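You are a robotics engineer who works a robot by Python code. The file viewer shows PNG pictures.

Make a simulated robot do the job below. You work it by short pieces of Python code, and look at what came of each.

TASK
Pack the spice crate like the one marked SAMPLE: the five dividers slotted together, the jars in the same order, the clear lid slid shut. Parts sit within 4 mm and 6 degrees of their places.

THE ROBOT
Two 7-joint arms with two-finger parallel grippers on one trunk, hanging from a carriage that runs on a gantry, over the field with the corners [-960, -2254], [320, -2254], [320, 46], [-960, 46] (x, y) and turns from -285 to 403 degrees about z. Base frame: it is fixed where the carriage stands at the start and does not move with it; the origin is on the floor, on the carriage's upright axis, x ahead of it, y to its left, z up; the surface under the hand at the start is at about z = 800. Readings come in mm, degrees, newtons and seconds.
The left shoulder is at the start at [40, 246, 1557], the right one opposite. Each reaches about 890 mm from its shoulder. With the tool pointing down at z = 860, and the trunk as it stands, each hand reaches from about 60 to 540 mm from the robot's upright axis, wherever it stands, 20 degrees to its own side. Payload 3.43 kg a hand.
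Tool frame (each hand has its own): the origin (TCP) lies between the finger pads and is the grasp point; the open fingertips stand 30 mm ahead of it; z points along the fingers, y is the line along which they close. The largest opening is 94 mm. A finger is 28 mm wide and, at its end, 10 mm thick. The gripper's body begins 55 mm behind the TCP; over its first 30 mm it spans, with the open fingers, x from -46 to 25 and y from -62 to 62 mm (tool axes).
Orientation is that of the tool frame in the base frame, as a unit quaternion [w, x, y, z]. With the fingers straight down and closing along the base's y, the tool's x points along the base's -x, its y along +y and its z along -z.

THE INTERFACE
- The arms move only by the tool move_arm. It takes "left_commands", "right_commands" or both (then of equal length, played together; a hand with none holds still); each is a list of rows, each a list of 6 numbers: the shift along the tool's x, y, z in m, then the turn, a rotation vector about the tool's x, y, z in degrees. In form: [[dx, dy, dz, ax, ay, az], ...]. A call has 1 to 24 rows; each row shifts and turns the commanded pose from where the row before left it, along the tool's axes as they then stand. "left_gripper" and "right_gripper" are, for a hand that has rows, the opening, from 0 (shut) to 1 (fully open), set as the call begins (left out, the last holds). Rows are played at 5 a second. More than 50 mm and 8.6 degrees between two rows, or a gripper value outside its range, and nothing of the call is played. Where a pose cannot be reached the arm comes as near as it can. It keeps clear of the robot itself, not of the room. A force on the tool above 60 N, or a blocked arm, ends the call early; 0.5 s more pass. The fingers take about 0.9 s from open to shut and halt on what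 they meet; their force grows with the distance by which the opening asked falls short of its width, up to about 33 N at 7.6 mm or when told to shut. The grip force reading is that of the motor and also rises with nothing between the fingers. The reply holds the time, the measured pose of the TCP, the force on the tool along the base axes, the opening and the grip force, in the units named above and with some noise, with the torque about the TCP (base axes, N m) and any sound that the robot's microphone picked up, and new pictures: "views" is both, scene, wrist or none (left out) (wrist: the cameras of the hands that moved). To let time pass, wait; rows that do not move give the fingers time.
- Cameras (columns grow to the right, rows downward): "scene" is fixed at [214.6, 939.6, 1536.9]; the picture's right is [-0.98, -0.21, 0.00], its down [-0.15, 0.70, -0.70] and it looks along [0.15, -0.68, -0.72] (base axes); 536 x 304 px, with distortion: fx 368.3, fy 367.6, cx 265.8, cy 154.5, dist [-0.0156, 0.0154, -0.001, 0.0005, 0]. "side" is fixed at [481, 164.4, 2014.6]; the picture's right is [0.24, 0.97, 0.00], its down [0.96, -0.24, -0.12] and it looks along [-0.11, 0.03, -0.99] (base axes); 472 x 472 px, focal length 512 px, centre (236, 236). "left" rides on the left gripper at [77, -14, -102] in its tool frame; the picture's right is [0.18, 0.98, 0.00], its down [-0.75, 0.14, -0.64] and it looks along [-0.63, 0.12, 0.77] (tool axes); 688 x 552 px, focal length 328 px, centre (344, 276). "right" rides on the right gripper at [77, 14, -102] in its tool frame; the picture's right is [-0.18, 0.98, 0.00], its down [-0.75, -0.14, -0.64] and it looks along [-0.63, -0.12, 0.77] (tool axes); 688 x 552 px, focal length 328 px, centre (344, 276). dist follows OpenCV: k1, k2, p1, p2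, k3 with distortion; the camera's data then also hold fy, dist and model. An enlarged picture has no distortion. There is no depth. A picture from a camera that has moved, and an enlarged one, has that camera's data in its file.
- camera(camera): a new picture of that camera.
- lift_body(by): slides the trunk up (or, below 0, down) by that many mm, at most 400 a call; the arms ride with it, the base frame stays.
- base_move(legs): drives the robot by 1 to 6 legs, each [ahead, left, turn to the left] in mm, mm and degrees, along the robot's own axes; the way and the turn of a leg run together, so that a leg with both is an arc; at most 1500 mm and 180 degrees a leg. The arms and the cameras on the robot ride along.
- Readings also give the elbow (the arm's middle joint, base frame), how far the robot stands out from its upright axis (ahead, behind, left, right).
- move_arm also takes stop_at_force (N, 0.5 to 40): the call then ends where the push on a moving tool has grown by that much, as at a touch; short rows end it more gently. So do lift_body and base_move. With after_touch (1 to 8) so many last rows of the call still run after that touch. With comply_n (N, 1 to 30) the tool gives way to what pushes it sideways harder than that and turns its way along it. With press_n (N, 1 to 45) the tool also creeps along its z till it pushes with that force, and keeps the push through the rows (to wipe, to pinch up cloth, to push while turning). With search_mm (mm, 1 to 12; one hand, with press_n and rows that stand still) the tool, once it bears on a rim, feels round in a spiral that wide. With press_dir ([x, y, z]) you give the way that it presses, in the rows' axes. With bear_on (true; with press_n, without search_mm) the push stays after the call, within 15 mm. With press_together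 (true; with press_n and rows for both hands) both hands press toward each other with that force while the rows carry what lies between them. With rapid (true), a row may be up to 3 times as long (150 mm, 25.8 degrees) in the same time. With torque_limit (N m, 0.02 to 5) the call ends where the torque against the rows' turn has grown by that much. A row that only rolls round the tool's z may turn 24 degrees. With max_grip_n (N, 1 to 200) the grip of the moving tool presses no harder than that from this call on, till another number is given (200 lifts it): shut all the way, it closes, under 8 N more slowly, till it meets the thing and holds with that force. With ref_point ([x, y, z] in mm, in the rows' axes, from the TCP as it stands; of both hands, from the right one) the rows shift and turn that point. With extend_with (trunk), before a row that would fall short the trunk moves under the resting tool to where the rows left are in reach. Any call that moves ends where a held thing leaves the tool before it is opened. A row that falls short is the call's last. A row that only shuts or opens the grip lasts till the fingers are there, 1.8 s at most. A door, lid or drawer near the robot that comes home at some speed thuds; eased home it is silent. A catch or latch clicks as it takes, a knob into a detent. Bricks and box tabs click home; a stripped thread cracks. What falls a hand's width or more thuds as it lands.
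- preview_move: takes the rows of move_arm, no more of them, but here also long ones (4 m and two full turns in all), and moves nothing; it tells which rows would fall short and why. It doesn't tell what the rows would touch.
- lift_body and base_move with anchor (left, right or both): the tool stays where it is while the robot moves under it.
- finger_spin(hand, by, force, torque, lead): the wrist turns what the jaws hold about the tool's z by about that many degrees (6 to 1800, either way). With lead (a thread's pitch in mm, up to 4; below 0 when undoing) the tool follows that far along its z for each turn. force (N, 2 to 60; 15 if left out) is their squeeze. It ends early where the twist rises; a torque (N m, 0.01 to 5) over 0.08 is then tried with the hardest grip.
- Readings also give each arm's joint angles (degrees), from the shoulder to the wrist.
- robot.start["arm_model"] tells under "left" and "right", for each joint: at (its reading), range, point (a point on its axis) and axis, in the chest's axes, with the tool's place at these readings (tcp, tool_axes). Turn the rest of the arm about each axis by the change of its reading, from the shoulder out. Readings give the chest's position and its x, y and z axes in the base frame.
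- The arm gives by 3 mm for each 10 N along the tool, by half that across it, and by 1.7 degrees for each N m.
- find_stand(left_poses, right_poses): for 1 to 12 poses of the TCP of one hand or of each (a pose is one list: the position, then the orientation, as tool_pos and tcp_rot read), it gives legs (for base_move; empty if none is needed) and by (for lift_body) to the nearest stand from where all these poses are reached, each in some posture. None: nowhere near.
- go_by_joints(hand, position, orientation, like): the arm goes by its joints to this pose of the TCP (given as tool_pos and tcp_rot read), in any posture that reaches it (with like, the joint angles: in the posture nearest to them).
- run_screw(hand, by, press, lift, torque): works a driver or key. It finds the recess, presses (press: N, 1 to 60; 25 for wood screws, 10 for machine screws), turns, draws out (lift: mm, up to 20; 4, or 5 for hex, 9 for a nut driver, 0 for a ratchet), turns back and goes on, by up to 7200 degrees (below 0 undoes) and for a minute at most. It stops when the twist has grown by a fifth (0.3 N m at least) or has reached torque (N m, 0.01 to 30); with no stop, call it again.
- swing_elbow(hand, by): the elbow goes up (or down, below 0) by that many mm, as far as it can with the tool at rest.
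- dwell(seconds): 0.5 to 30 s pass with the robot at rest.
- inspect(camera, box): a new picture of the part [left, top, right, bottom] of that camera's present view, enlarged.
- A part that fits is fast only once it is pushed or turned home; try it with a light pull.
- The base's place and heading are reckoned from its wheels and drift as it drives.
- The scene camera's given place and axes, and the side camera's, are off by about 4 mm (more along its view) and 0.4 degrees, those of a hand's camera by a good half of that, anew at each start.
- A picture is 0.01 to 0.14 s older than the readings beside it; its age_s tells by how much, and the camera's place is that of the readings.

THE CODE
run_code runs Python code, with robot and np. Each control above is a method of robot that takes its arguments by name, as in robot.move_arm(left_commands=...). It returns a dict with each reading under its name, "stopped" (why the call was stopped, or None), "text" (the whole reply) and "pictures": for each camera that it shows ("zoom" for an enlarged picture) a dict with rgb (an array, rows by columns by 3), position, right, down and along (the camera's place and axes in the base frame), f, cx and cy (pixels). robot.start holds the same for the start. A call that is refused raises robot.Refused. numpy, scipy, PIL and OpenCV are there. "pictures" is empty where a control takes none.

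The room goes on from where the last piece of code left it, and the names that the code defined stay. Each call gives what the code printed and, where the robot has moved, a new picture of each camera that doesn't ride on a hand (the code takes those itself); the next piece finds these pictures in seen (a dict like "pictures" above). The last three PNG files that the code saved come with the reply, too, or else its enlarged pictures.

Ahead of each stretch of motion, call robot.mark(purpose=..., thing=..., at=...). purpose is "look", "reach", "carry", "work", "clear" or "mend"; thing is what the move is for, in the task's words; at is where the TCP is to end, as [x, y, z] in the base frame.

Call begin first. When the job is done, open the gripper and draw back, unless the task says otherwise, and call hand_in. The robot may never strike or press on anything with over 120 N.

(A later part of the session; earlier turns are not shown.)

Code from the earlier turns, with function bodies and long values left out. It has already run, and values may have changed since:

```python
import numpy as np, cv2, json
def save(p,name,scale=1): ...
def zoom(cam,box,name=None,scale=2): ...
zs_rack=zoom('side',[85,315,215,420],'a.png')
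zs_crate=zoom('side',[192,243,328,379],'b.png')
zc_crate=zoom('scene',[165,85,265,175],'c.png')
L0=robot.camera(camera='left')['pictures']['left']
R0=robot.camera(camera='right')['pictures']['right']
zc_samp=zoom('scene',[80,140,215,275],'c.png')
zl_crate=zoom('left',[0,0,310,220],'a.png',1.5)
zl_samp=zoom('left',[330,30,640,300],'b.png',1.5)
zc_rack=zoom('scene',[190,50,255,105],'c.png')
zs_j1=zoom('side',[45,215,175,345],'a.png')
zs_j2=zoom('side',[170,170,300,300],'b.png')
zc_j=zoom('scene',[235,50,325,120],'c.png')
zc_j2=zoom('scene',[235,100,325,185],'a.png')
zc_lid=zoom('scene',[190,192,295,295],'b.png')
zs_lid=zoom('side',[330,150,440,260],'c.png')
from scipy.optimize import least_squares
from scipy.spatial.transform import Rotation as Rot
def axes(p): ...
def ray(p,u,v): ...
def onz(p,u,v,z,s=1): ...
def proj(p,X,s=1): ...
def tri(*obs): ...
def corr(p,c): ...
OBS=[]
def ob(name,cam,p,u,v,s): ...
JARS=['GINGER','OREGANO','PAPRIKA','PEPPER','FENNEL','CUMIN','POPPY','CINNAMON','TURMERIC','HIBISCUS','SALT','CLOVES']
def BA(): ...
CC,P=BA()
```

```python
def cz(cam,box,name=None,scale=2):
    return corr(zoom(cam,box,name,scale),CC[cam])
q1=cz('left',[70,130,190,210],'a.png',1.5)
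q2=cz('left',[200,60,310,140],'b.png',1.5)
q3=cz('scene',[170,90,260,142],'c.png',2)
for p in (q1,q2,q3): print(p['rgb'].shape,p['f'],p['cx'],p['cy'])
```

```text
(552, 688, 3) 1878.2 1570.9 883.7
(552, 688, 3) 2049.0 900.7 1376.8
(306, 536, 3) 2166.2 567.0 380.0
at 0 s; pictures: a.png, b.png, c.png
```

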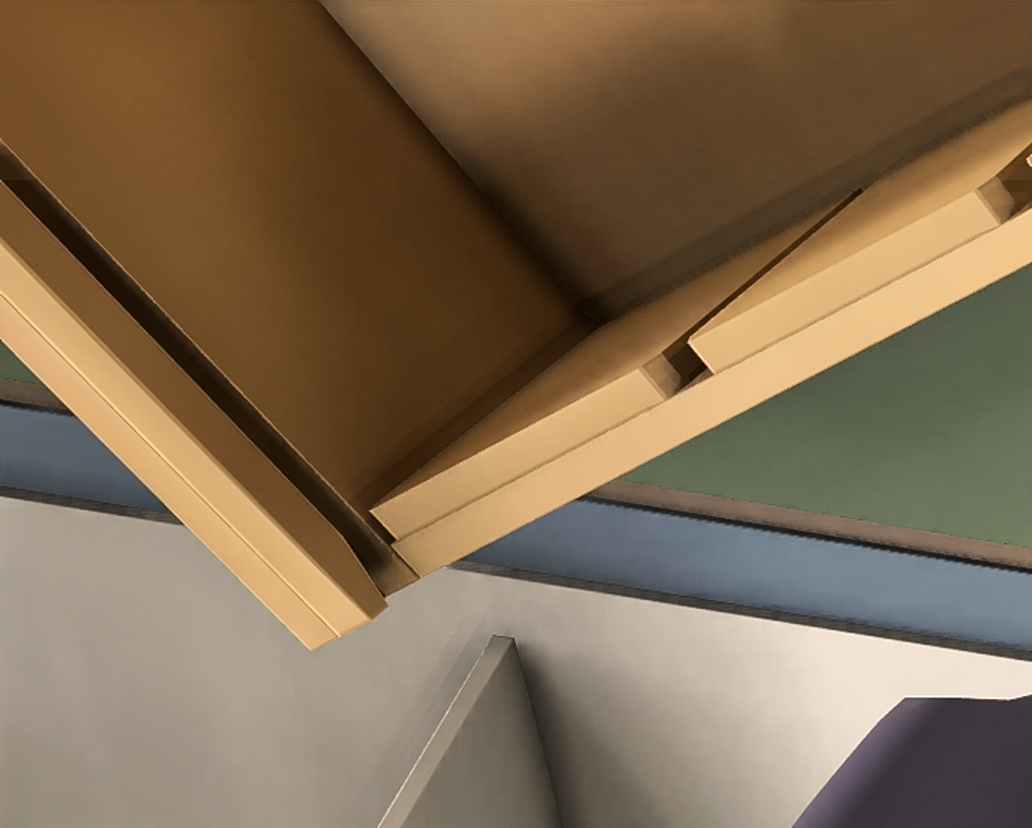

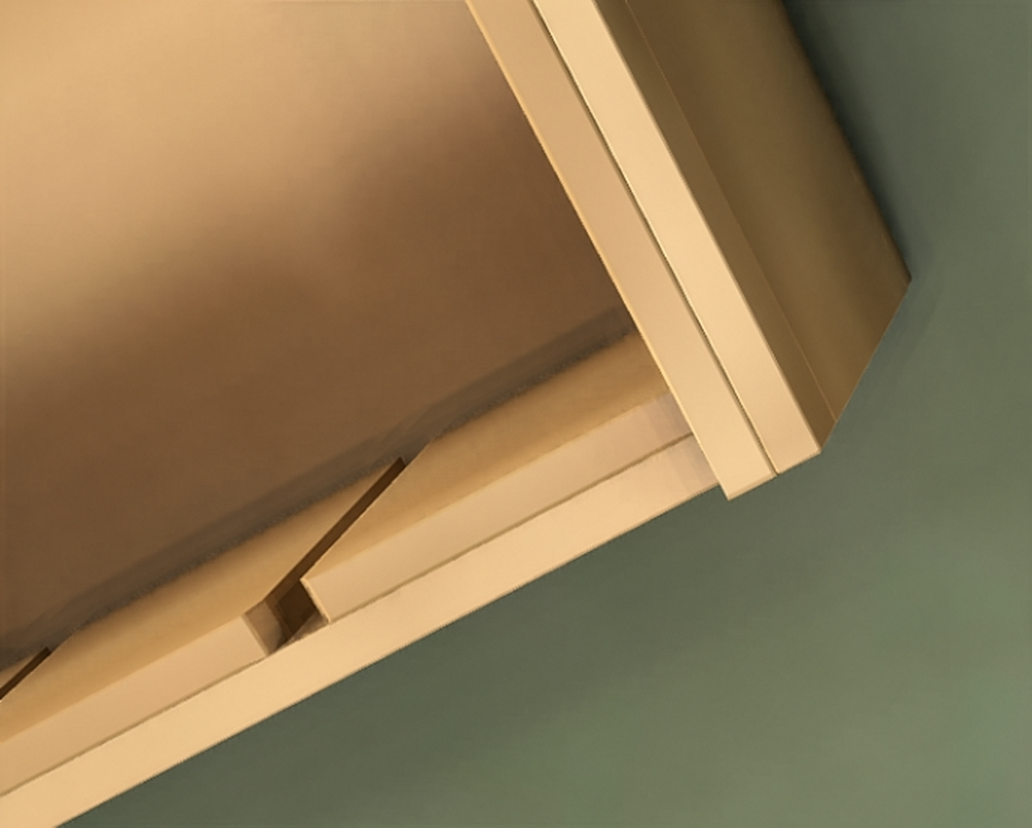

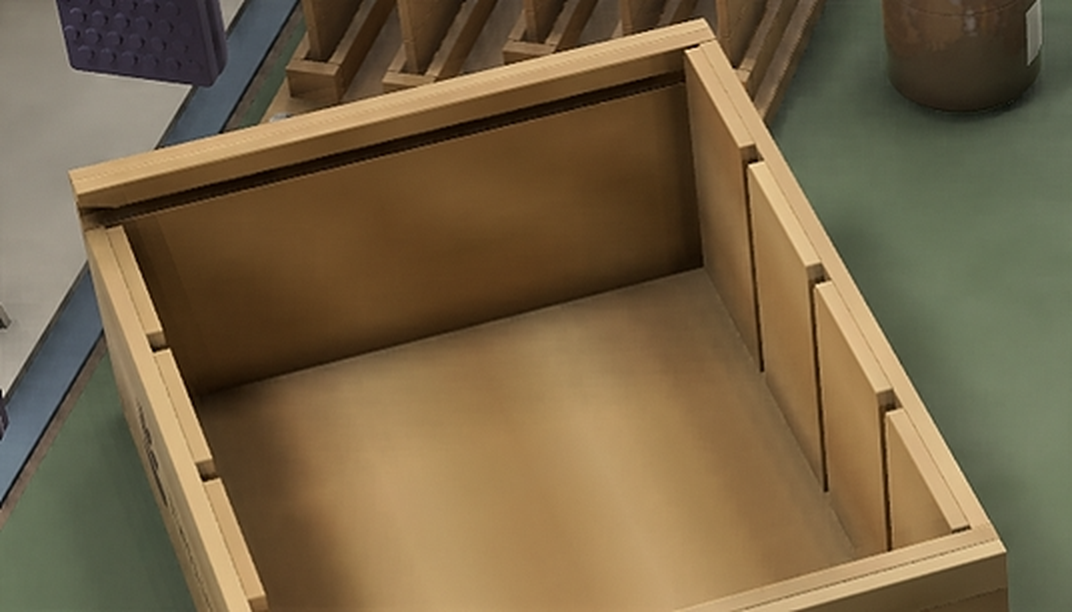

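```python
CO=np.mean([P[k] for k in 'ABCD'],0)*[1,1,0]; CA=34.63
def Rz(a): return Rot.from_euler('z',a,degrees=True).as_matrix()
def toC(X): return (np.array(X)-CO)@Rz(CA)
def frC(x): return np.array(x,float)@Rz(CA).T+CO
def onplane(p,u,v,s,k,val):
    o,d=ray(p,u/s,v/s);o=toC(o);d=d@Rz(CA);return o+d*(val-o[k])/d[k]
print(CO)
for n,uv in dict(D=(310,651),Dmid=(340,636),Din=(381,613)).items(): print(n,onplane(q1,*uv,1.5,2,875.4))
for n,uv in dict(C=(820,453),Cmid=(776,473),Cin=(728,499)).items(): print(n,onplane(q2,*uv,1.5,2,875.4))
w0=onplane(q1,310,651,1.5,2,875.4)[0]
print('front wall',onplane(q1,419,577,1.5,0,w0),onplane(q1,386,596,1.5,0,w0),onplane(q1,387,605,1.5,0,w0),onplane(q1,1031,262,1.5,0,w0))
print('liner corner',toC(tri((q1,370,511,1.5),(q3,122,226,2))[0]),toC(tri((q1,689,340,1.5),(q3,168,349,2))[0]),toC(tri((q1,641,367,1.5),(q3,163,331,2))[0]))
for z in (863,865,867):
    print(z,[onplane(q1,*uv,1.5,2,z).round(1) for uv in [(370,511),(394,542),(419,577),(641,367),(668,399),(689,340),(714,373),(976,190),(1001,224)]])
    print(z,[onplane(q2,*uv,1.5,2,z).round(1) for uv in [(243,615),(269,656),(301,579),(329,622),(720,484)]])
print('groove low',onplane(q3,684,83,2,1,-98.5),onplane(q3,684,72,2,1,-98.5),onplane(q3,685,49,2,1,-98.5),onplane(q3,702,266,2,1,-98.5),onplane(q3,400,153,2,1,-98.5),onplane(q3,400,143,2,1,-98.5),onplane(q3,400,118,2,1,-98.5),onplane(q3,400,343,2,1,-98.5))
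zr=corr(zs_rack,CC['side']);zcr=corr(zc_rack,CC['scene'])
for n,a,b in [('s1-',(182,369),(761,142)),('s1+',(674,243),(628,421)),('s2-',(202,460),(675,131)),('s2+',(694,337),(535,408)),('s3-',(221,551),(589,122)),('s3+',(714,426),(443,396)),('l1-',(174,659),(523,78)),('l1+',(797,499),(328,425)),('l2-',(193,752),(440,70)),('l2+',(815,594),(235,411))]:
    print(n,tri((zr,*a,2),(zcr,*b,2)))
```

```text
[526.22 210.52   0.  ]
D [  82.62 -108.81  875.4 ]
Dmid [  82.67 -103.87  875.4 ]
Din [ 82.51 -96.91 875.4 ]
C [ 82.99 108.35 875.4 ]
Cmid [ 82.79 103.76 875.4 ]
Cin [ 82.87  98.53 875.4 ]
front wall [ 82.62 -99.86 862.81] [  82.62 -104.45  864.18] [ 82.62 -99.21 871.1 ] [ 82.62  -3.07 865.14]
liner corner [ 73.87 -98.65 862.38] [ 74.04 -47.36 862.62] [ 73.87 -54.75 862.58]
863 [array([ 73.9, -98.2, 863. ]), array([ 78. , -98.8, 863. ]), array([ 82.6, -99.7, 863. ]), array([ 73.9, -54.5, 863. ]), array([ 78.1, -54.5, 863. ]), array([ 73.8, -46.9, 863. ]), array([ 77.9, -47.2, 863. ]), array([ 74. ,  -4.5, 863. ]), array([ 78.1,  -4.5, 863. ])]
863 [array([ 74. ,  45.8, 863. ]), array([ 78.2,  45.8, 863. ]), array([ 73.6,  53.1, 863. ]), array([ 78. ,  53.2, 863. ]), array([ 83.1,  95.3, 863. ])]
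865 [array([ 73.7, -96.5, 865. ]), array([ 77.8, -97.1, 865. ]), array([ 82.3, -98. , 865. ]), array([ 73.7, -53.1, 865. ]), array([ 77.9, -53.1, 865. ]), array([ 73.6, -45.5, 865. ]), array([ 77.7, -45.8, 865. ]), array([ 73.8,  -3.3, 865. ]), array([ 77.9,  -3.3, 865. ])]
865 [array([ 73.8,  46.6, 865. ]), array([ 78. ,  46.6, 865. ]), array([ 73.4,  53.9, 865. ]), array([ 77.8,  54. , 865. ]), array([ 82.8,  95.8, 865. ])]
867 [array([ 73.5, -94.8, 867. ]), array([ 77.5, -95.3, 867. ]), array([ 82.1, -96.3, 867. ]), array([ 73.5, -51.6, 867. ]), array([ 77.6, -51.6, 867. ]), array([ 73.4, -44.1, 867. ]), array([ 77.5, -44.4, 867. ]), array([ 73.6,  -2.2, 867. ]), array([ 77.7,  -2.2, 867. ])]
867 [array([ 73.6,  47.5, 867. ]), array([ 77.8,  47.5, 867. ]), array([ 73.2,  54.6, 867. ]), array([ 77.6,  54.8, 867. ]), array([ 82.6,  96.3, 867. ])]
groove low [-72.94 -98.5  864.33] [-73.22 -98.5  867.74] [-74.05 -98.5  874.74] [-73.09 -98.5  803.91] [  2.37 -98.5  864.04] [  1.98 -98.5  867.08] [  1.01 -98.5  874.64] [ 10.07 -98.5  803.91]
s1- (array([ 535.66, -137.34,  845.15]), [0.1, 0.1])
s1+ (array([534.07,  18.31, 847.82]), [0.3, 0.3])
s2- (array([ 563.72, -137.06,  845.6 ]), [0.0, 0.0])
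s2+ (array([562.75,  17.66, 847.56]), [0.8, 0.8])
s3- (array([ 591.88, -137.24,  845.1 ]), [0.2, 0.2])
s3+ (array([590.42,  17.61, 847.6 ]), [0.7, 0.7])
l1- (array([ 619.93, -157.86,  845.19]), [0.3, 0.3])
l1+ (array([618.23,  37.38, 847.06]), [0.2, 0.2])
l2- (array([ 648.18, -158.32,  844.26]), [0.2, 0.2])
l2+ (array([647.04,  36.16, 846.77]), [0.3, 0.3])
at 0 s; pictures: none, as the robot has not moved
```

```python
o1=cz('side',[240,240,472,472],'a.png',2)
o2=cz('scene',[0,20,230,250],'b.png',2)
o3=cz('scene',[250,215,300,265],'c.png',2)
zl=corr(zs_lid,CC['side']);zcl=corr(zc_lid,CC['scene'])
zlid=P['lid-+'][2]
for uv in [(698,577),(802,94),(440,33),(430,39),(267,481),(274,490)]: print(uv,onz(zcl,*uv,zlid,2))
for uv in [(633,142),(786,667),(779,684)]: print(uv,onz(zl,*uv,zlid,2))
print('handle',tri((zl,360,205,2),(zcl,742,349,2)),tri((zl,369,241,2),(zcl,713,344,2)),tri((zl,209,244,2),(zcl,763,250,2)),tri((zl,218,279,2),(zcl,736,246,2)))
print('rail',tri((zl,527,270,2),(zcl,645,465,2)),tri((zl,647,685,2),(zcl,323,401,2)))
```

```text
(698, 577) [276.65 627.33 818.71]
(802, 94) [277.29 421.17 818.71]
(440, 33) [429.84 422.69 818.71]
(430, 39) [432.99 426.57 818.71]
(267, 481) [432.34 625.8  818.71]
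(274, 490) [428.78 628.46 818.71]
(633, 142) [277.01 627.44 818.71]
(786, 667) [428.56 627.46 818.71]
(779, 684) [432.61 624.29 818.71]
handle (array([277.9 , 545.41, 829.63]), [0.1, 0.1]) (array([288.4 , 545.32, 829.14]), [0.1, 0.1]) (array([278.34, 502.48, 828.68]), [0.2, 0.2]) (array([288.49, 502.5 , 828.08]), [0.0, 0.0])
rail (array([304.15, 589.97, 815.51]), [0.3, 0.3]) (array([424.1 , 590.45, 815.01]), [0.0, 0.0])
at 0 s; pictures: a.png, b.png, c.png
```

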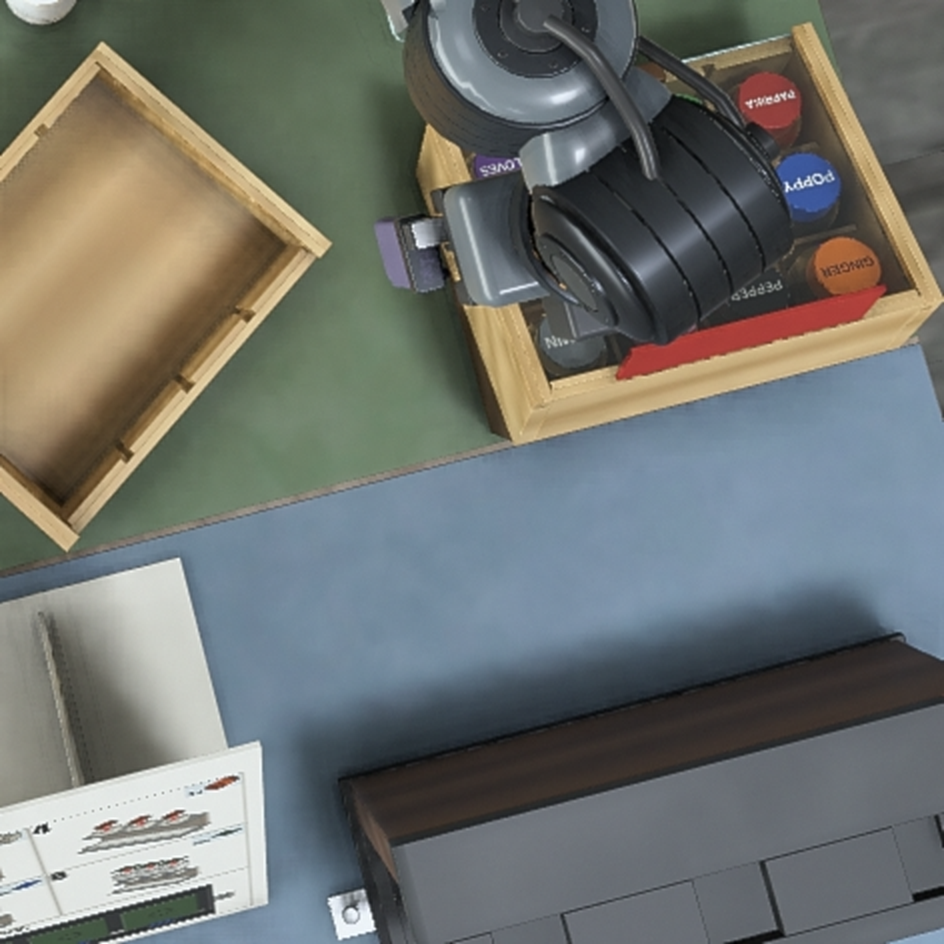

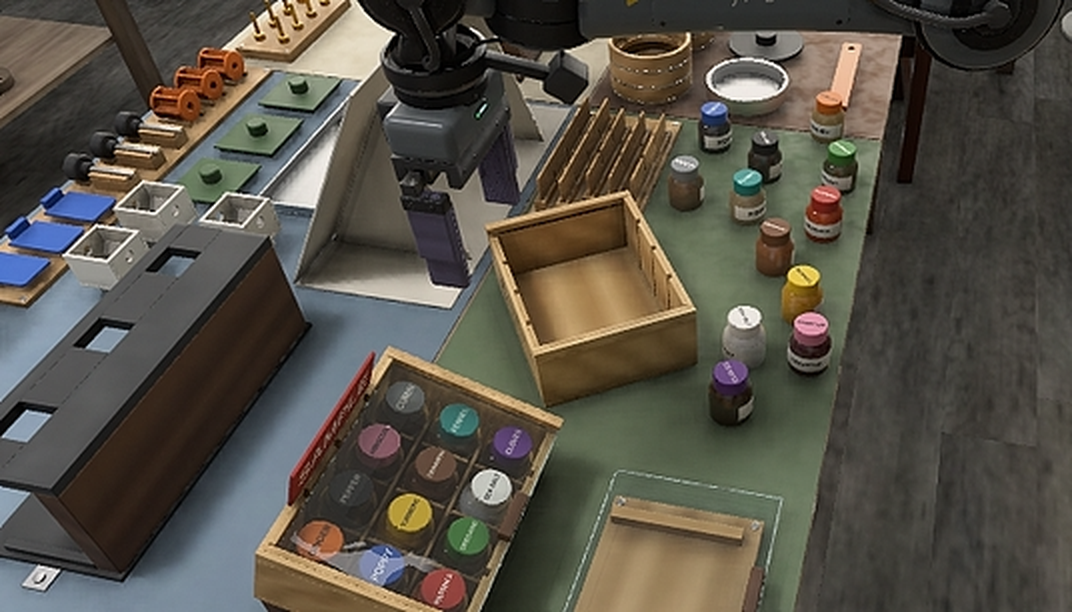

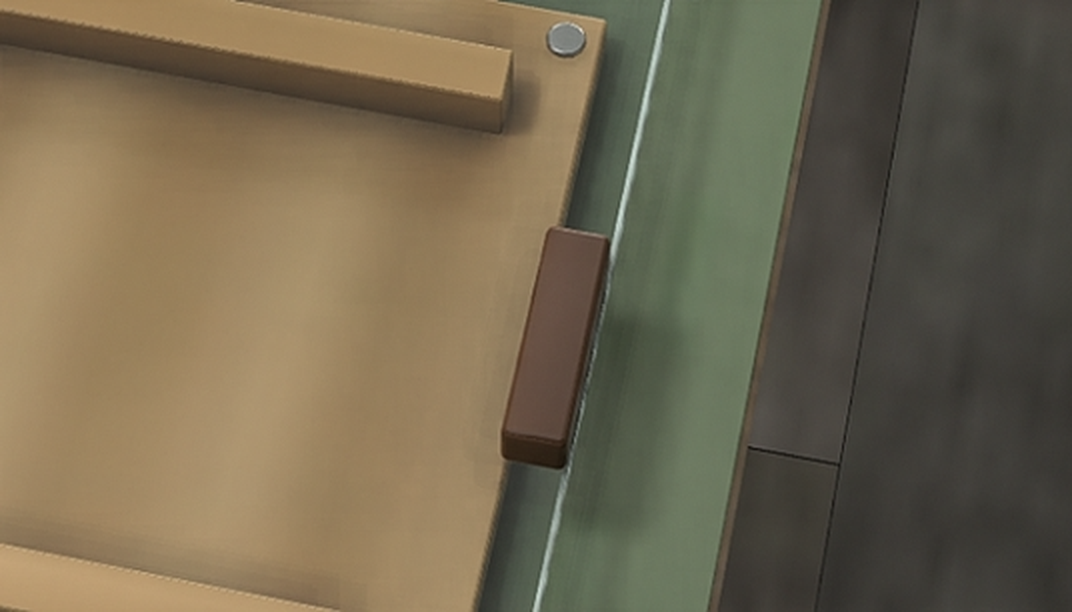

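```python
def show(n,X): print(n,np.round(X,1),'crate:',toC(X).round(1))
show('sample bottom +-',onz(o1,515,443,864.3,2)); show('sample top +-',onz(o1,538,406,935,2))
show('stand base',onz(o1,180,559,802,2)); show('rib foot',onz(o1,42,611,802,2))
print('stand top',tri((o1,260,742,2),(o2,382,66,2)), 'stand bottom',tri((o1,268,904,2),(o2,295,283,2)))
print('box',tri((o1,339,779,2),(o2,311,324,2)),tri((o1,391,846,2),(o2,271,237,2)))
show('board foot',onz(o2,295,283,800,2))
AM=robot.start['arm_model']
def fk(hand,q,chest=np.zeros(3),yaw=0):
    m=AM[hand];R=np.eye(3);t=np.zeros(3);pts=[]
    for i in range(7):
        a=np.array(m['axis'][i]);a=a/np.linalg.norm(a);p=np.array(m['point'][i])
        pts.append(R@p+t)
        Ri=Rot.from_rotvec(a*np.radians(q[i]-m['at'][i])).as_matrix()
        t=R@(p-Ri@p)+t;R=R@Ri
    T=np.array(m['tool_axes']).T
    return Rz(yaw)@(R@np.array(m['tcp'])+t)+chest,Rz(yaw)@R@T,np.array(pts)@Rz(yaw).T+chest
def Rdown(psi):  # psi: turn about base z from the start orientation
    return Rz(psi)@np.diag([-1.,1,-1])
def ik(hand,pos,R,chest,yaw=0,q0=None):
    rg=np.array(AM[hand]['range']);q0=np.array(AM[hand]['at'] if q0 is None else q0,float)
    q0=np.clip(q0,rg[:,0]+1,rg[:,1]-1)
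    def f(q):
        p,Rr,_=fk(hand,q,chest,yaw)
        return np.r_[p-pos,Rot.from_matrix(Rr.T@R).as_rotvec()*300,(q-q0)[:6]*0.003]
    s=least_squares(f,q0,bounds=(rg[:,0],rg[:,1]))
    return s.x,np.linalg.norm(s.fun[:6])
for ch in ([150,0,1400],[200,0,1400],[200,0,1450],[250,0,1450]):
    print(ch)
    for n,p,psi in [('l2',[648,-60,860],90),('ging',[326,-203,880],0),('hib',[283,227,880],0),('crate',[526,210,870],35),('lid',[283,524,850],90),('lidin',[720,345,900],-55)]:
        q,e=ik('left',np.array(p,float),Rdown(psi),np.array(ch,float));print('  ',n,q.round(0),round(e,1),fk('left',q,np.array(ch))[2][3].round(0))
```

```text
sample bottom +- [659.8 417.  864.3] crate: [227.3  94.  864.3]
sample top +- [633.8 417.7 935. ] crate: [206.3 109.4 935. ]
stand base [686.4 229.3 802. ] crate: [142.5 -75.5 802. ]
rib foot [695.5 146.6 802. ] crate: [ 103.  -148.8  802. ]
stand top (array([ 706.89,  222.4 , 1091.63]), [12.9, 12.9]) stand bottom (array([878.07, 229.65, 801.21]), [1.2, 1.2])
box (array([824.91, 286.26, 799.95]), [0.6, 0.6]) (array([826.08, 290.23, 924.55]), [0.4, 0.4])
board foot [877.8 228.3 800. ] crate: [ 299.4 -185.2  800. ]
[150, 0, 1400]
   l2 [ 25. -16. -30.  54.   3. -84. 121.] 0.0 [ 351.  136. 1122.]
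   ging [  4. -13. -70.  81. -11. -94.  82.] 0.0 [ 222.  143. 1077.]
   hib [-53.   9.  -8. 132.   2. -79.  10.] 0.0 [ -58.  297. 1172.]
   crate [ -9.   1.  -7. 104.   2. -95.  40.] 0.0 [ 166.  250. 1061.]
   lid [ -7. -15.  64. 107.  23. -91.   2.] 0.0 [ 161.  189. 1066.]
   lidin [ 26.   4.   9.  66.   5. -92. -70.] 0.0 [ 365.  277. 1110.]
[200, 0, 1400]
   l2 [ 17. -12. -35.  67.  -0. -88. 127.] 0.0 [ 360.  156. 1095.]
   ging [  2. -11. -76.  83. -13. -94.  89.] 0.0 [ 257.  151. 1074.]
   hib [-61.  17. -12. 134.   6. -71.  14.] 0.0 [ -30.  339. 1214.]
   crate [-18.   3.  -7. 112.   2. -94.  41.] 0.0 [ 167.  257. 1068.]
   lid [ -5. -17.  73. 108.  26. -91. -10.] 0.0 [ 218.  175. 1068.]
   lidin [ 16.   4.  10.  79.   6. -96. -71.] 0.0 [ 365.  272. 1085.]
[200, 0, 1450]
   l2 [ 18. -14. -34.  56.   5. -79. 122.] 0.0 [ 367.  145. 1151.]
   ging [  3. -11. -78.  75.  -5. -86.  84.] 0.0 [ 262.  149. 1125.]
   hib [-58.   9.  -9. 124.   7. -66.   6.] 0.0 [ -27.  293. 1245.]
   crate [-17.   2.  -7. 103.   3. -86.  40.] 0.0 [ 171.  254. 1117.]
   lid [ -1. -17.  79. 100.  16. -82.  -6.] 0.0 [ 239.  175. 1117.]
   lidin [ 17.   3.  10.  70.   6. -88. -72.] 0.0 [ 369.  270. 1136.]
[250, 0, 1450]
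   l2 [ 11. -10. -40.  67.   2. -82. 128.] 0.0 [ 378.  168. 1131.]
   ging [  1. -10. -85.  76.  -6. -87.  91.] 0.0 [ 301.  154. 1123.]
   hib [-66. -18.   3. 125.   7. -57. -24.] 0.0 [   7.  145. 1290.]
   crate [-25.   4.  -8. 109.   3. -84.  41.] 0.0 [ 174.  263. 1130.]
   lid [  2. -18.  90. 100.  17. -82. -17.] 0.0 [ 303.  173. 1118.]
   lidin [  8.   2.  12.  82.   7. -90. -73.] 0.0 [ 369.  263. 1119.]
at 0 s; pictures: none, as the robot has not moved
```

```python
f1=cz('scene',[130,70,200,135],'a.png',2)
f2=cz('left',[110,160,260,330],'b.png',1.5)
f3=cz('left',[415,200,565,370],'c.png',1.5)
rs=[robot.camera(camera='left') for i in range(8)]
print(rs[0].keys()); print(rs[0]['text'])
for r in rs: print(r.get('left_tool_pos'),r.get('left_tcp_rot'),r['pictures']['left']['position'],np.round(r['pictures']['left']['along'],4).tolist())
```

```text
dict_keys(['stopped', 'text', 'taken', 'pictures'])
taken
None None [ 457.1  383.8 1189.1] [0.631, 0.119, -0.7667]
None None [ 457.1  383.8 1189.1] [0.631, 0.119, -0.7667]
None None [ 457.1  383.8 1189.1] [0.631, 0.119, -0.7667]
None None [ 457.1  383.8 1189.1] [0.631, 0.119, -0.7667]
None None [ 457.1  383.8 1189.1] [0.631, 0.119, -0.7667]
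None None [ 457.1  383.8 1189.1] [0.631, 0.119, -0.7667]
None None [ 457.1  383.8 1189.1] [0.631, 0.119, -0.7667]
None None [ 457.1  383.8 1189.1] [0.631, 0.119, -0.7667]
at 0 s; pictures: a.png, b.png, c.png
```

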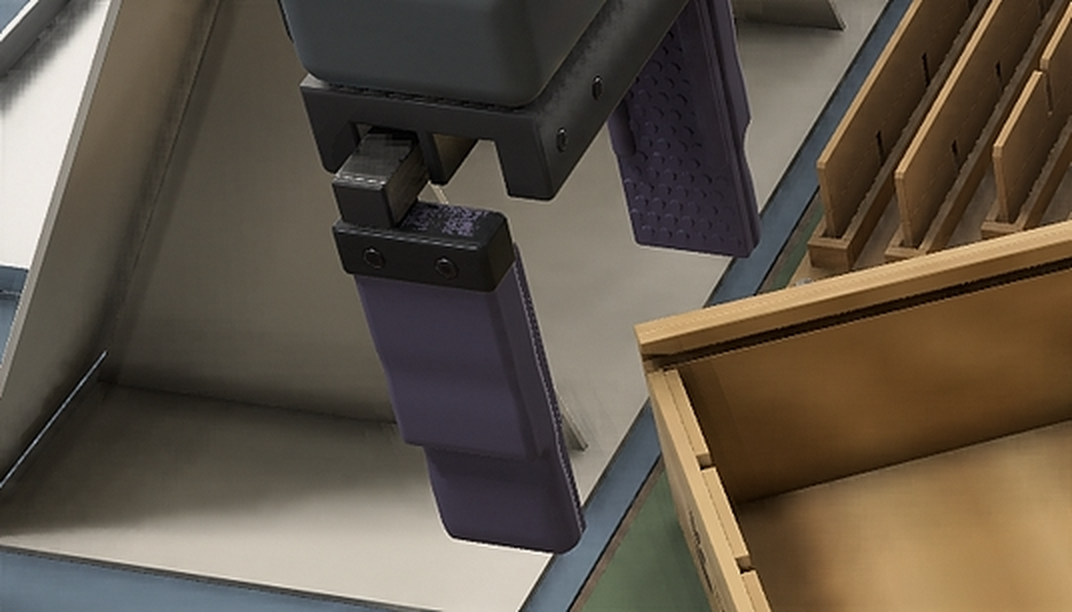

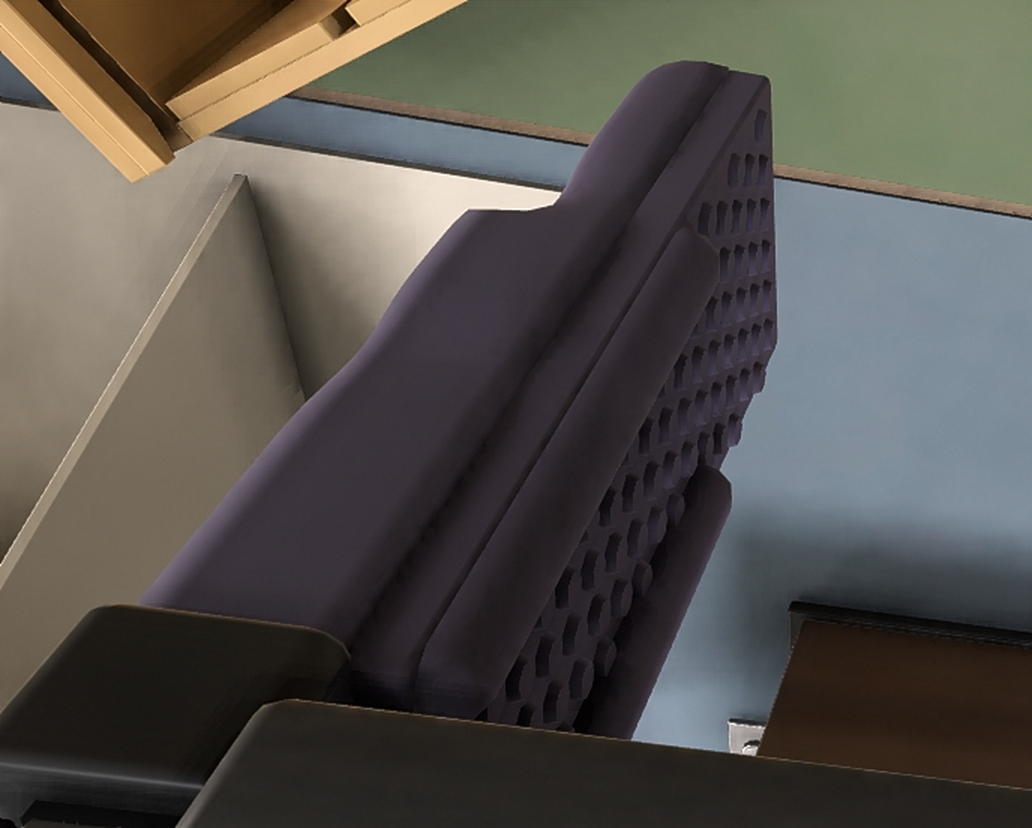

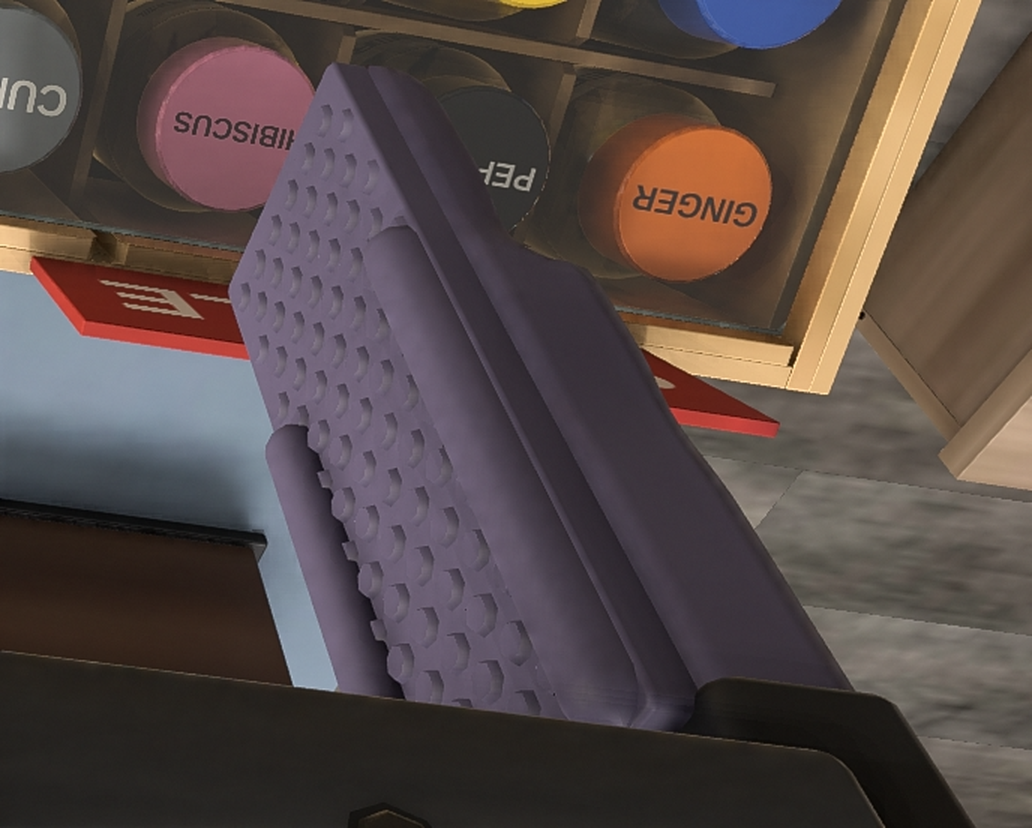

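```python
T0=np.array(robot.start['left_tool_pos']);print(T0,robot.start['left_tcp_rot'])
def intool(p,u,v,s,k,val,T,R):
    o,d=ray(p,u/s,v/s);o=(o-T)@R;d=d@R;return o+d*(val-o[k])/d[k]
R_=Rdown(0)
for n,p,pts in [('f2',f2,[(769,78),(728,70),(690,61),(655,70),(555,205),(468,210),(350,362),(142,603),(690,228)]),('f3',f3,[(333,64),(370,66),(402,70),(430,88),(517,243),(586,270),(655,383),(853,690),(400,226)])]:
    for uv in pts: print(n,uv,intool(p,*uv,1.5,0,14,T0,R_).round(1),intool(p,*uv,1.5,0,12,T0,R_).round(1))
print('far corners',intool(f2,776,346,1.5,0,-14,T0,R_),intool(f3,229,291,1.5,0,-14,T0,R_))
print('tri',(tri((f3,333,64,1.5),(f1,585,527,2))[0]-T0)@R_,(tri((f2,769,78,1.5),(f1,750,257,2))[0]-T0)@R_,(tri((f2,776,346,1.5),(f1,636,243,2))[0]-T0)@R_)
print('outer',[intool(f1,*uv,2,1,y,T0,R_).round(1) for uv,y in [((450,538),57),((565,553),57),((407,444),62),((530,458),62)]])
def quat(R):
    x,y,z,w=Rot.from_matrix(R).as_quat();return [w,x,y,z]
poses=[list(p)+quat(Rdown(a)) for p,a in [([648,-60,860],90),([326,-203,880],0),([283,227,880],0),([526,210,870],35),([283,524,850],90),([731,319,900],117)]]
print(robot.find_stand(left_poses=poses)['text'])
```

```text
[ 533.4  397.3 1087.6] [0.0, 0.0, 1.0, 0.0]
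f2 (769, 78) [ 14.  -48.4  29.8] [ 12.  -49.4  34. ]
f2 (728, 70) [ 14.  -51.8  30. ] [ 12.  -53.   34.1]
f2 (690, 61) [ 14.  -55.1  30.4] [ 12.  -56.4  34.6]
f2 (655, 70) [ 14.  -57.2  27.6] [ 12.  -58.5  31.7]
f2 (555, 205) [ 14.  -57.1   3.7] [ 12.  -58.4   7. ]
f2 (468, 210) [ 14.  -62.1   1.1] [ 12.  -63.6   4.4]
f2 (350, 362) [ 14.  -61.7 -18.4] [ 12.  -63.2 -15.8]
f2 (142, 603) [ 14.  -62.1 -40.8] [ 12.  -63.6 -38.9]
f2 (690, 228) [ 14.  -47.6   3.5] [ 12.  -48.6   6.8]
f3 (333, 64) [14.  46.7 30. ] [12.  48.6 34.1]
f3 (370, 66) [14.  50.6 30.9] [12.  52.6 35.1]
f3 (402, 70) [14.  53.8 31.2] [12.  56.  35.4]
f3 (430, 88) [14.  55.8 28.5] [12.  58.  32.6]
f3 (517, 243) [14.  55.3  3.8] [12.  57.6  7.1]
f3 (586, 270) [14.  60.4  1.4] [12.  62.8  4.6]
f3 (655, 383) [ 14.   60.2 -12.6] [12.  62.6 -9.7]
f3 (853, 690) [ 14.   60.6 -40.7] [ 12.   62.9 -38.8]
f3 (400, 226) [14.  45.2  3.5] [12.  47.1  6.8]
far corners [-14.   -48.59  30.88] [-14.    47.26  31.68]
tri [13.22 47.63 32.24] [ 13.25 -49.04  32.38] [-14.76 -48.99  32.68]
outer [array([-13. ,  57. ,  32.3]), array([13.1, 57. , 31.6]), array([-13.3,  62. ,   2.5]), array([13.9, 62. ,  1.4])]
legs: [[225.0, -75.0, 0.0]]
by: -200.0
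at 0 s; pictures: scene, side
```

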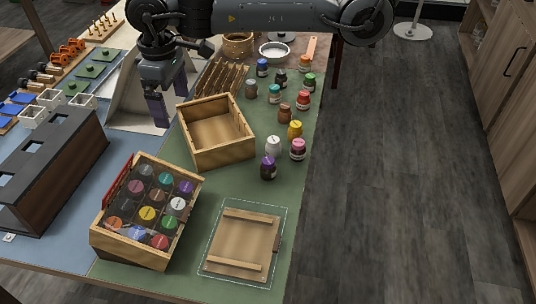

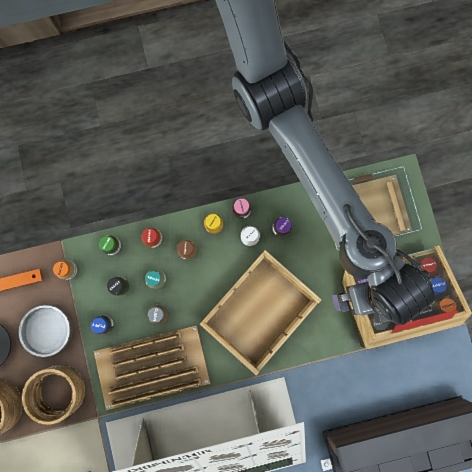

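```python
def wrap(a): return (a+180)%360-180
z1c=corr(zs_j1,CC['side']);z2c=corr(zs_j2,CC['side'])
TXT={}
for n,p,a,b in [('GINGER',z1c,(103,435),(127,349)),('OREGANO',z1c,(424,245),(469,169)),('PAPRIKA',z1c,(755,194),(759,107)),('PEPPER',z1c,(539,484),(469,543)),('FENNEL',z1c,(828,471),(743,450)),('CUMIN',z1c,(808,680),(796,770)),('POPPY',z1c,(434,809),(343,797)),('CINNAMON',z2c,(114,521),(108,611)),('TURMERIC',z2c,(337,337),(290,409)),('HIBISCUS',z2c,(532,302),(509,218)),('SALT',z2c,(555,495),(618,433)),('CLOVES',z2c,(857,367),(800,431))]:
    d=onz(p,*b,855.7,2)-onz(p,*a,855.7,2);TXT[n]=np.degrees(np.arctan2(d[1],d[0]))
CELL=dict(PAPRIKA=(50,-75),OREGANO=(50,-25),SALT=(50,25),CLOVES=(50,75),POPPY=(0,-75),TURMERIC=(0,-25),CINNAMON=(0,25),FENNEL=(0,75),GINGER=(-50,-75),PEPPER=(-50,-25),HIBISCUS=(-50,25),CUMIN=(-50,75))
def opts(n):
    w,u=CELL[n]
    if w and abs(u)==75: return [45*np.sign(w*u),45*np.sign(w*u)-180*np.sign(w*u)]
    if w: return [0,180]
    if abs(u)==75: return [90,-90]
    return [0,90,-90,180]
ca=27.6
for ch in ([200,-40,1457],[200,-40,1420],[170,-40,1420]):
    ch=np.array(ch,float);print(ch)
    for n,p,psi in [('l2',[648,-60,860],90),('l2 up',[648,-60,950],90),('s1',[535,-60,860],90),('lid',[283,524,850],90),('lidin',[731,319,900],-62)]:
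        q,e=ik('left',np.array(p,float),Rdown(psi),ch);print('  ',n,q.round(0),round(e,1))
    for n in JARS:
        q,e=ik('left',P[n]+[0,0,22],Rdown(0),ch);print('  ',n,q.round(0),round(e,1),'turn',round(wrap(ca+90-TXT[n])),[ (round(wrap(ca+o-wrap(ca+90-TXT[n]))),round(wrap(ca+o))) for o in opts(n)])
    print('right',ik('right',np.array([511.5,-456,1064-(1557-ch[2])]),Rdown(0),ch))
print('steamer',tri((corr(R0,CC['right']),834,245,1.5),(o2,651,40,2)))
```

```text
[ 200.  -40. 1457.]
   l2 [ 15. -11. -32.  61.   4. -80. 119.] 0.0
   l2 up [ 14.  -9. -31.  79.  -3. -95. 126.] 0.0
   s1 [  1.  -1. -42.  82.  -0. -84. 132.] 0.0
   lid [  0. -11.  81.  93.  14. -82.  -5.] 0.0
   lidin [ 20.   4.  12.  65.   6. -85. -80.] 0.0
   GINGER [  1.  -5. -77.  81.  -6. -86.  83.] 0.0 turn -35 [(108, 73), (-72, -107)]
   OREGANO [ -3.  14. -77. 101. -11. -86.  89.] 0.0 turn -19 [(47, 28), (-133, -152)]
   PAPRIKA [ -9.  29. -70. 112.  -7. -82.  79.] 0.0 turn -47 [(30, -17), (-150, 163)]
   PEPPER [ -4.   8. -62.  96.  -7. -87.  69.] 0.0 turn -179 [(-153, 28), (27, -152)]
   FENNEL [-13.  17. -50. 106.  -6. -85.  59.] 0.0 turn -125 [(-118, 118), (62, -62)]
   CUMIN [ -8.   7. -42.  98.  -4. -87.  47.] 0.0 turn 138 [(-155, -17), (25, 163)]
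   POPPY [  3.  -4. -56.  81.  -3. -86.  60.] 0.0 turn -131 [(-111, 118), (69, -62)]
   CINNAMON [-26.  28. -43. 116.  -0. -79.  50.] 0.0 turn 135 [(-107, 28), (-17, 118), (163, -62), (73, -152)]
   TURMERIC [-48.  22. -23. 121.  10. -69.  22.] 0.0 turn 164 [(-136, 28), (-46, 118), (134, -62), (44, -152)]
   HIBISCUS [-55. -17.  13. 122.  -3. -65. -18.] 0.0 turn -64 [(91, 28), (-89, -152)]
   SALT [-45. -12.   9. 120.   6. -73. -20.] 0.0 turn -3 [(31, 28), (-149, -152)]
   CLOVES [-33. -23.  37. 117. -18. -77. -25.] 0.0 turn 173 [(-101, 73), (79, -107)]
right (array([ -10.79,   -5.6 ,   30.12,  112.57,    3.49, -100.47,  -34.02]), np.float64(0.00013066233885690665))
[ 200.  -40. 1420.]
   l2 [ 14.  -9. -32.  69.   1. -86. 122.] 0.0
   l2 up [  14.   -9.  -31.   84.   -5. -101.  127.] 0.0
   s1 [  1.  -1. -41.  89.  -4. -90. 136.] 0.0
   lid [ -2. -11.  78. 100.  22. -88. -10.] 0.0
   lidin [ 19.   4.  11.  72.   6. -92. -80.] 0.0
   GINGER [  1.  -4. -75.  88. -12. -92.  88.] 0.0 turn -35 [(108, 73), (-72, -107)]
   OREGANO [ -5.  14. -73. 107. -19. -92.  93.] 0.0 turn -19 [(47, 28), (-133, -152)]
   PAPRIKA [-12.  29. -64. 119. -19. -88.  86.] 0.0 turn -47 [(30, -17), (-150, 163)]
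   PEPPER [ -5.   8. -59. 102. -13. -93.  72.] 0.0 turn -179 [(-153, 28), (27, -152)]
   FENNEL [-15.  16. -48. 113. -11. -91.  61.] 0.0 turn -125 [(-118, 118), (62, -62)]
   CUMIN [ -9.   7. -41. 104.  -8. -93.  49.] 0.0 turn 138 [(-155, -17), (25, 163)]
   POPPY [  2.  -4. -55.  87.  -8. -92.  63.] 0.0 turn -131 [(-111, 118), (69, -62)]
   CINNAMON [-28.  28. -40. 123.  -8. -84.  56.] 0.0 turn 135 [(-107, 28), (-17, 118), (163, -62), (73, -152)]
   TURMERIC [-48.  30. -25. 128.   4. -74.  35.] 0.0 turn 164 [(-136, 28), (-46, 118), (134, -62), (44, -152)]
   HIBISCUS [-58. -21.  13. 130.  -2. -69. -23.] 0.0 turn -64 [(91, 28), (-89, -152)]
   SALT [-48. -10.   7. 127.   7. -78. -20.] 0.0 turn -3 [(31, 28), (-149, -152)]
   CLOVES [-27. -23.  25. 121.  65. -82. -98.] 0.0 turn 173 [(-101, 73), (79, -107)]
right (array([ -10.79,   -5.6 ,   30.12,  112.57,    3.49, -100.47,  -34.02]), np.float64(0.00013066233885690665))
[ 170.  -40. 1420.]
   l2 [ 19. -12. -29.  62.   2. -84. 119.] 0.0
   l2 up [ 18. -11. -29.  78.  -4. -99. 124.] 0.0
   s1 [  4.  -3. -39.  85.  -3. -89. 132.] 0.0
   lid [ -3. -10.  73.  99.  21. -88.  -4.] 0.0
   lidin [ 25.   5.  10.  64.   6. -89. -79.] 0.0
   GINGER [  1.  -6. -72.  86. -11. -92.  83.] 0.0 turn -35 [(108, 73), (-72, -107)]
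   OREGANO [ -6.  13. -69. 106. -17. -93.  86.] 0.0 turn -19 [(47, 28), (-133, -152)]
   PAPRIKA [-15.  26. -57. 118. -16. -88.  77.] 0.0 turn -47 [(30, -17), (-150, 163)]
   PEPPER [ -4.   5. -56. 100. -11. -93.  67.] 0.0 turn -179 [(-153, 28), (27, -152)]
   FENNEL [-13.  13. -44. 110. -10. -92.  55.] 0.0 turn -125 [(-118, 118), (62, -62)]
   CUMIN [ -6.   4. -38. 100.  -6. -93.  45.] 0.0 turn 138 [(-155, -17), (25, 163)]
   POPPY [  5.  -6. -52.  84.  -7. -92.  59.] 0.0 turn -131 [(-111, 118), (69, -62)]
   CINNAMON [-28.  23. -35. 121.  -7. -86.  48.] 0.0 turn 135 [(-107, 28), (-17, 118), (163, -62), (73, -152)]
   TURMERIC [-46.  22. -19. 127.   1. -77.  28.] 0.0 turn 164 [(-136, 28), (-46, 118), (134, -62), (44, -152)]
   HIBISCUS [-54. -15.   9. 129.   5. -73. -22.] 0.0 turn -64 [(91, 28), (-89, -152)]
   SALT [-43.  -7.   6. 125.   7. -82. -16.] 0.0 turn -3 [(31, 28), (-149, -152)]
   CLOVES [-32. -20.  27. 122.  14. -85. -47.] 0.0 turn 173 [(-101, 73), (79, -107)]
right (array([  -7.06,   -3.2 ,   28.14,  108.52,    2.83, -100.8 ,  -31.07]), np.float64(0.00011875660102871891))
steamer (array([ 586.5 , -273.48,  872.47]), [2.5, 2.5])
at 0 s; pictures: none, as the robot has not moved
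```

```python
LAST={}
def upd(r):
    if r.get('left_tool_pos') is not None:
        LAST['p']=np.array(r['left_tool_pos'],float);w,x,y,z=r['left_tcp_rot'];LAST['R']=Rot.from_quat([x,y,z,w]).as_matrix();LAST['r']=r
    return r
robot.mark(purpose='reach',thing='spice crate',at=[533,397,978])
r=upd(robot.base_move(legs=[[195,-40,0]],anchor='both'));print(r['text'])
L1=robot.camera(camera='left')['pictures']['left'];save(L1,'a.png',1.5)
```

```text
time_s: 1.6
left_tool_pos: [532.0, 398.3, 1085.9]
left_tcp_rot: [0.0, 0.0, 1.0, 0.0]
left_ft_force: [0.4, 0.0, -0.1]
left_torque: [0.01, 0.0, -0.01]
left_finger_gap: 94.0
left_grasp_force: 0.0
left_joint angles: [15.9, 6.0, 16.0, 83.5, 6.6, -100.5, -23.5]
left_elbow: [190.4, 282.4, 1242.5]
right_tool_pos: [511.2, -456.4, 1064.3]
right_tcp_rot: [0.0, 0.0, 1.0, 0.0]
right_ft_force: [0.5, 0.2, -0.2]
right_torque: [-0.02, -0.02, -0.01]
right_finger_gap: 94.0
right_grasp_force: 0.0
right_joint angles: [14.9, 6.8, 23.7, 80.8, 0.7, -97.2, -25.3]
right_elbow: [182.3, -307.4, 1241.3]
trunk travel left (down, up): [-710.0, 71.0]
robot x, y, heading: [28.1, -8.8, 0.1]
stands out: [554.0, 94.0, 466.0, 513.0]
chest position: [27.4, -6.1, 1557.4]
chest axes: [[1.0, 0.0, -0.0001], [0.0, 1.0, 0.0], [0.0001, 0.0, 1.0]]
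cut short: leg 1
at 2 s; pictures: scene, side, a.png
```

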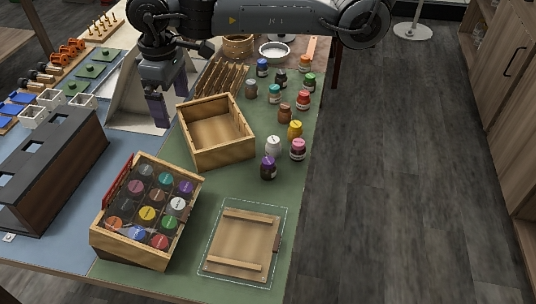

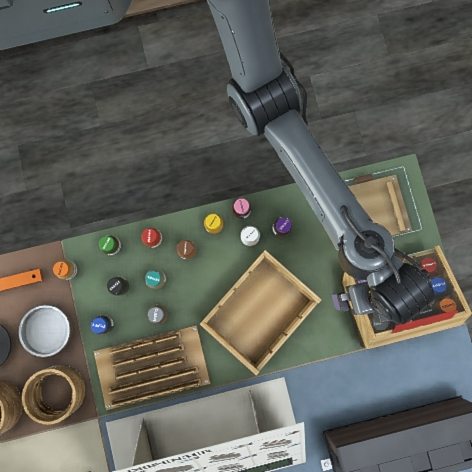

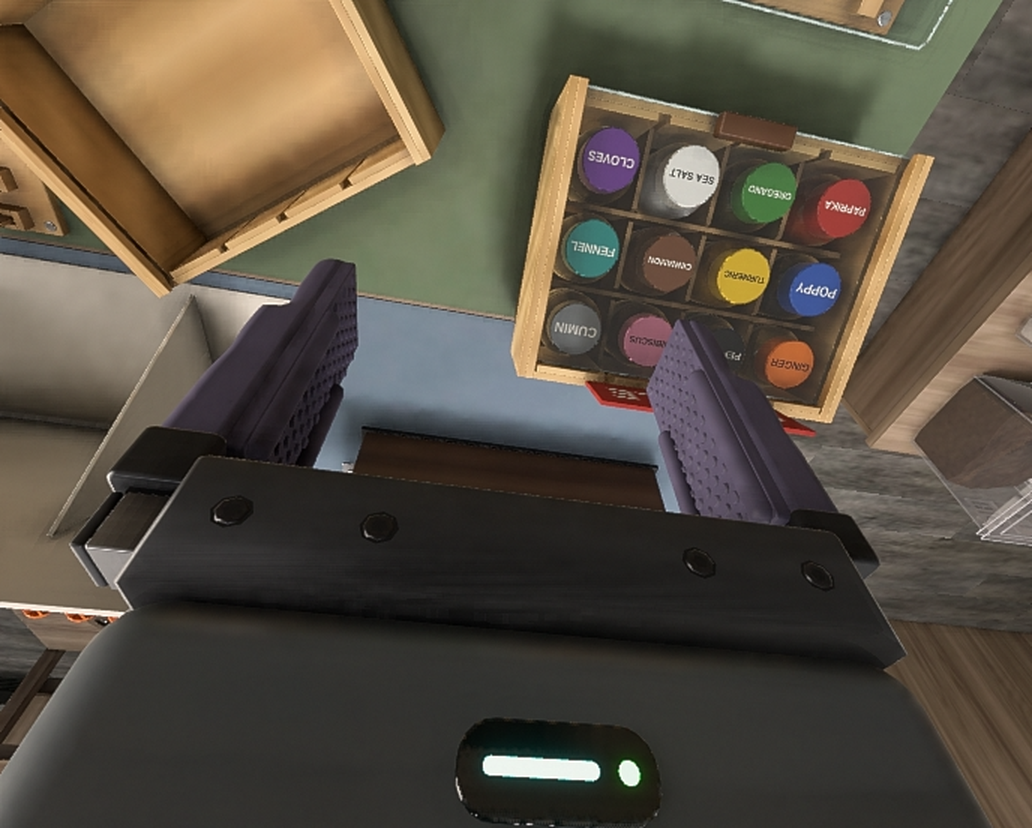

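```python
print(r['stopped'],[k for k in r.keys()])
print(r['left_tcp_rot'])
for d in ([.03,.006,0],[.08,.016,0],[.165,.032,0],[.165,.032,.1]):
    print(d,'L:',robot.preview_move(left_commands=[d+[0,0,0]])['text'])
    print(d,'R:',robot.preview_move(right_commands=[d+[0,0,0]])['text'])
for p,a in [([648,-60,860],90),([326,-203,880],0),([283,227,880],0),([526,210,870],35),([283,524,850],90),([731,319,900],117),([731,319,900],-62)]:
    print(p,a,robot.find_stand(left_poses=[list(p)+quat(Rdown(a))])['text'].replace('\n',' '))
```

```text
None ['stopped', 'text', 'time_s', 'left_tool_pos', 'left_tcp_rot', 'left_ft_force', 'left_torque', 'left_finger_gap', 'left_grasp_force', 'left_joint angles', 'left_elbow', 'right_tool_pos', 'right_tcp_rot', 'right_ft_force', 'right_torque', 'right_finger_gap', 'right_grasp_force', 'right_joint angles', 'right_elbow', 'trunk travel left (down, up)', 'robot x, y, heading', 'stands out', 'chest position', 'chest axes', 'cut short', 'pictures']
[0.0, 0.0, 1.0, 0.0]
[0.03, 0.006, 0] L: every row is in reach
[0.03, 0.006, 0] R: every row is in reach
[0.08, 0.016, 0] L: every row is in reach
[0.08, 0.016, 0] R: every row is in reach
[0.165, 0.032, 0] L: every row is in reach
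[0.165, 0.032, 0] R: every row is in reach
[0.165, 0.032, 0.1] L: every row is in reach
[0.165, 0.032, 0.1] R: every row is in reach
[648, -60, 860] 90 legs: [[75.0, -75.0, 0.0]] by: -400.0
[326, -203, 880] 0 legs: [[75.0, -75.0, 0.0]] by: -100.0
[283, 227, 880] 0 legs: [] by: 0.0
[526, 210, 870] 35 legs: [] by: -200.0
[283, 524, 850] 90 legs: [] by: -100.0
[731, 319, 900] 117 legs: [[150.0, 0.0, 0.0]] by: -300.0
[731, 319, 900] -62 legs: [[150.0, 0.0, 0.0]] by: -300.0
at 2 s; pictures: scene, side
```

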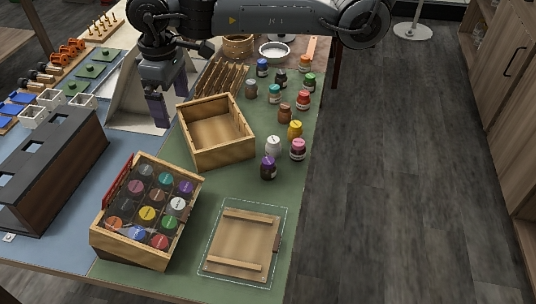

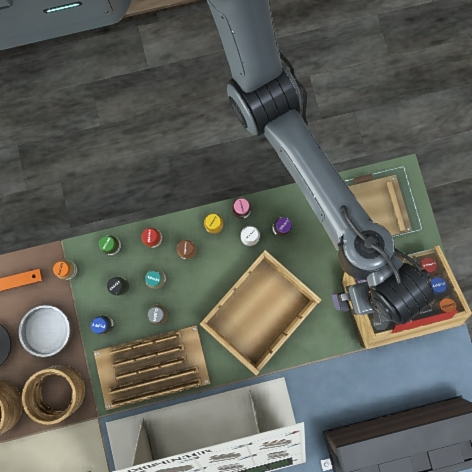

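```python
print(r['cut short'])
r=upd(robot.base_move(legs=[[167,-31,0]],anchor='both'));print(r['text'])
```

```text
leg 1
time_s: 2.5
left_tool_pos: [531.6, 398.8, 1085.7]
left_tcp_rot: [0.0, 0.0, 1.0, 0.0]
left_ft_force: [0.7, -0.4, 0.2]
left_torque: [-0.04, -0.01, 0.03]
left_finger_gap: 94.0
left_grasp_force: 0.0
left_joint angles: [14.9, 5.8, 16.5, 84.8, 6.5, -100.8, -23.8]
left_elbow: [190.2, 281.7, 1237.9]
right_tool_pos: [510.8, -456.2, 1064.7]
right_tcp_rot: [0.0, 0.0, 1.0, 0.0]
right_ft_force: [-0.1, -0.1, -0.7]
right_torque: [0.01, -0.01, -0.01]
right_finger_gap: 94.0
right_grasp_force: 0.1
right_joint angles: [13.8, 6.4, 24.0, 82.4, 0.6, -97.6, -25.4]
right_elbow: [181.5, -301.5, 1239.1]
trunk travel left (down, up): [-710.0, 71.0]
robot x, y, heading: [35.5, -6.4, 0.1]
stands out: [547.0, 94.0, 467.0, 511.0]
chest position: [35.9, -6.9, 1558.2]
chest axes: [[1.0, 0.0, -0.0002], [0.0, 1.0, 0.0], [0.0002, 0.0, 1.0]]
cut short: leg 1
at 3 s; pictures: scene, side
```

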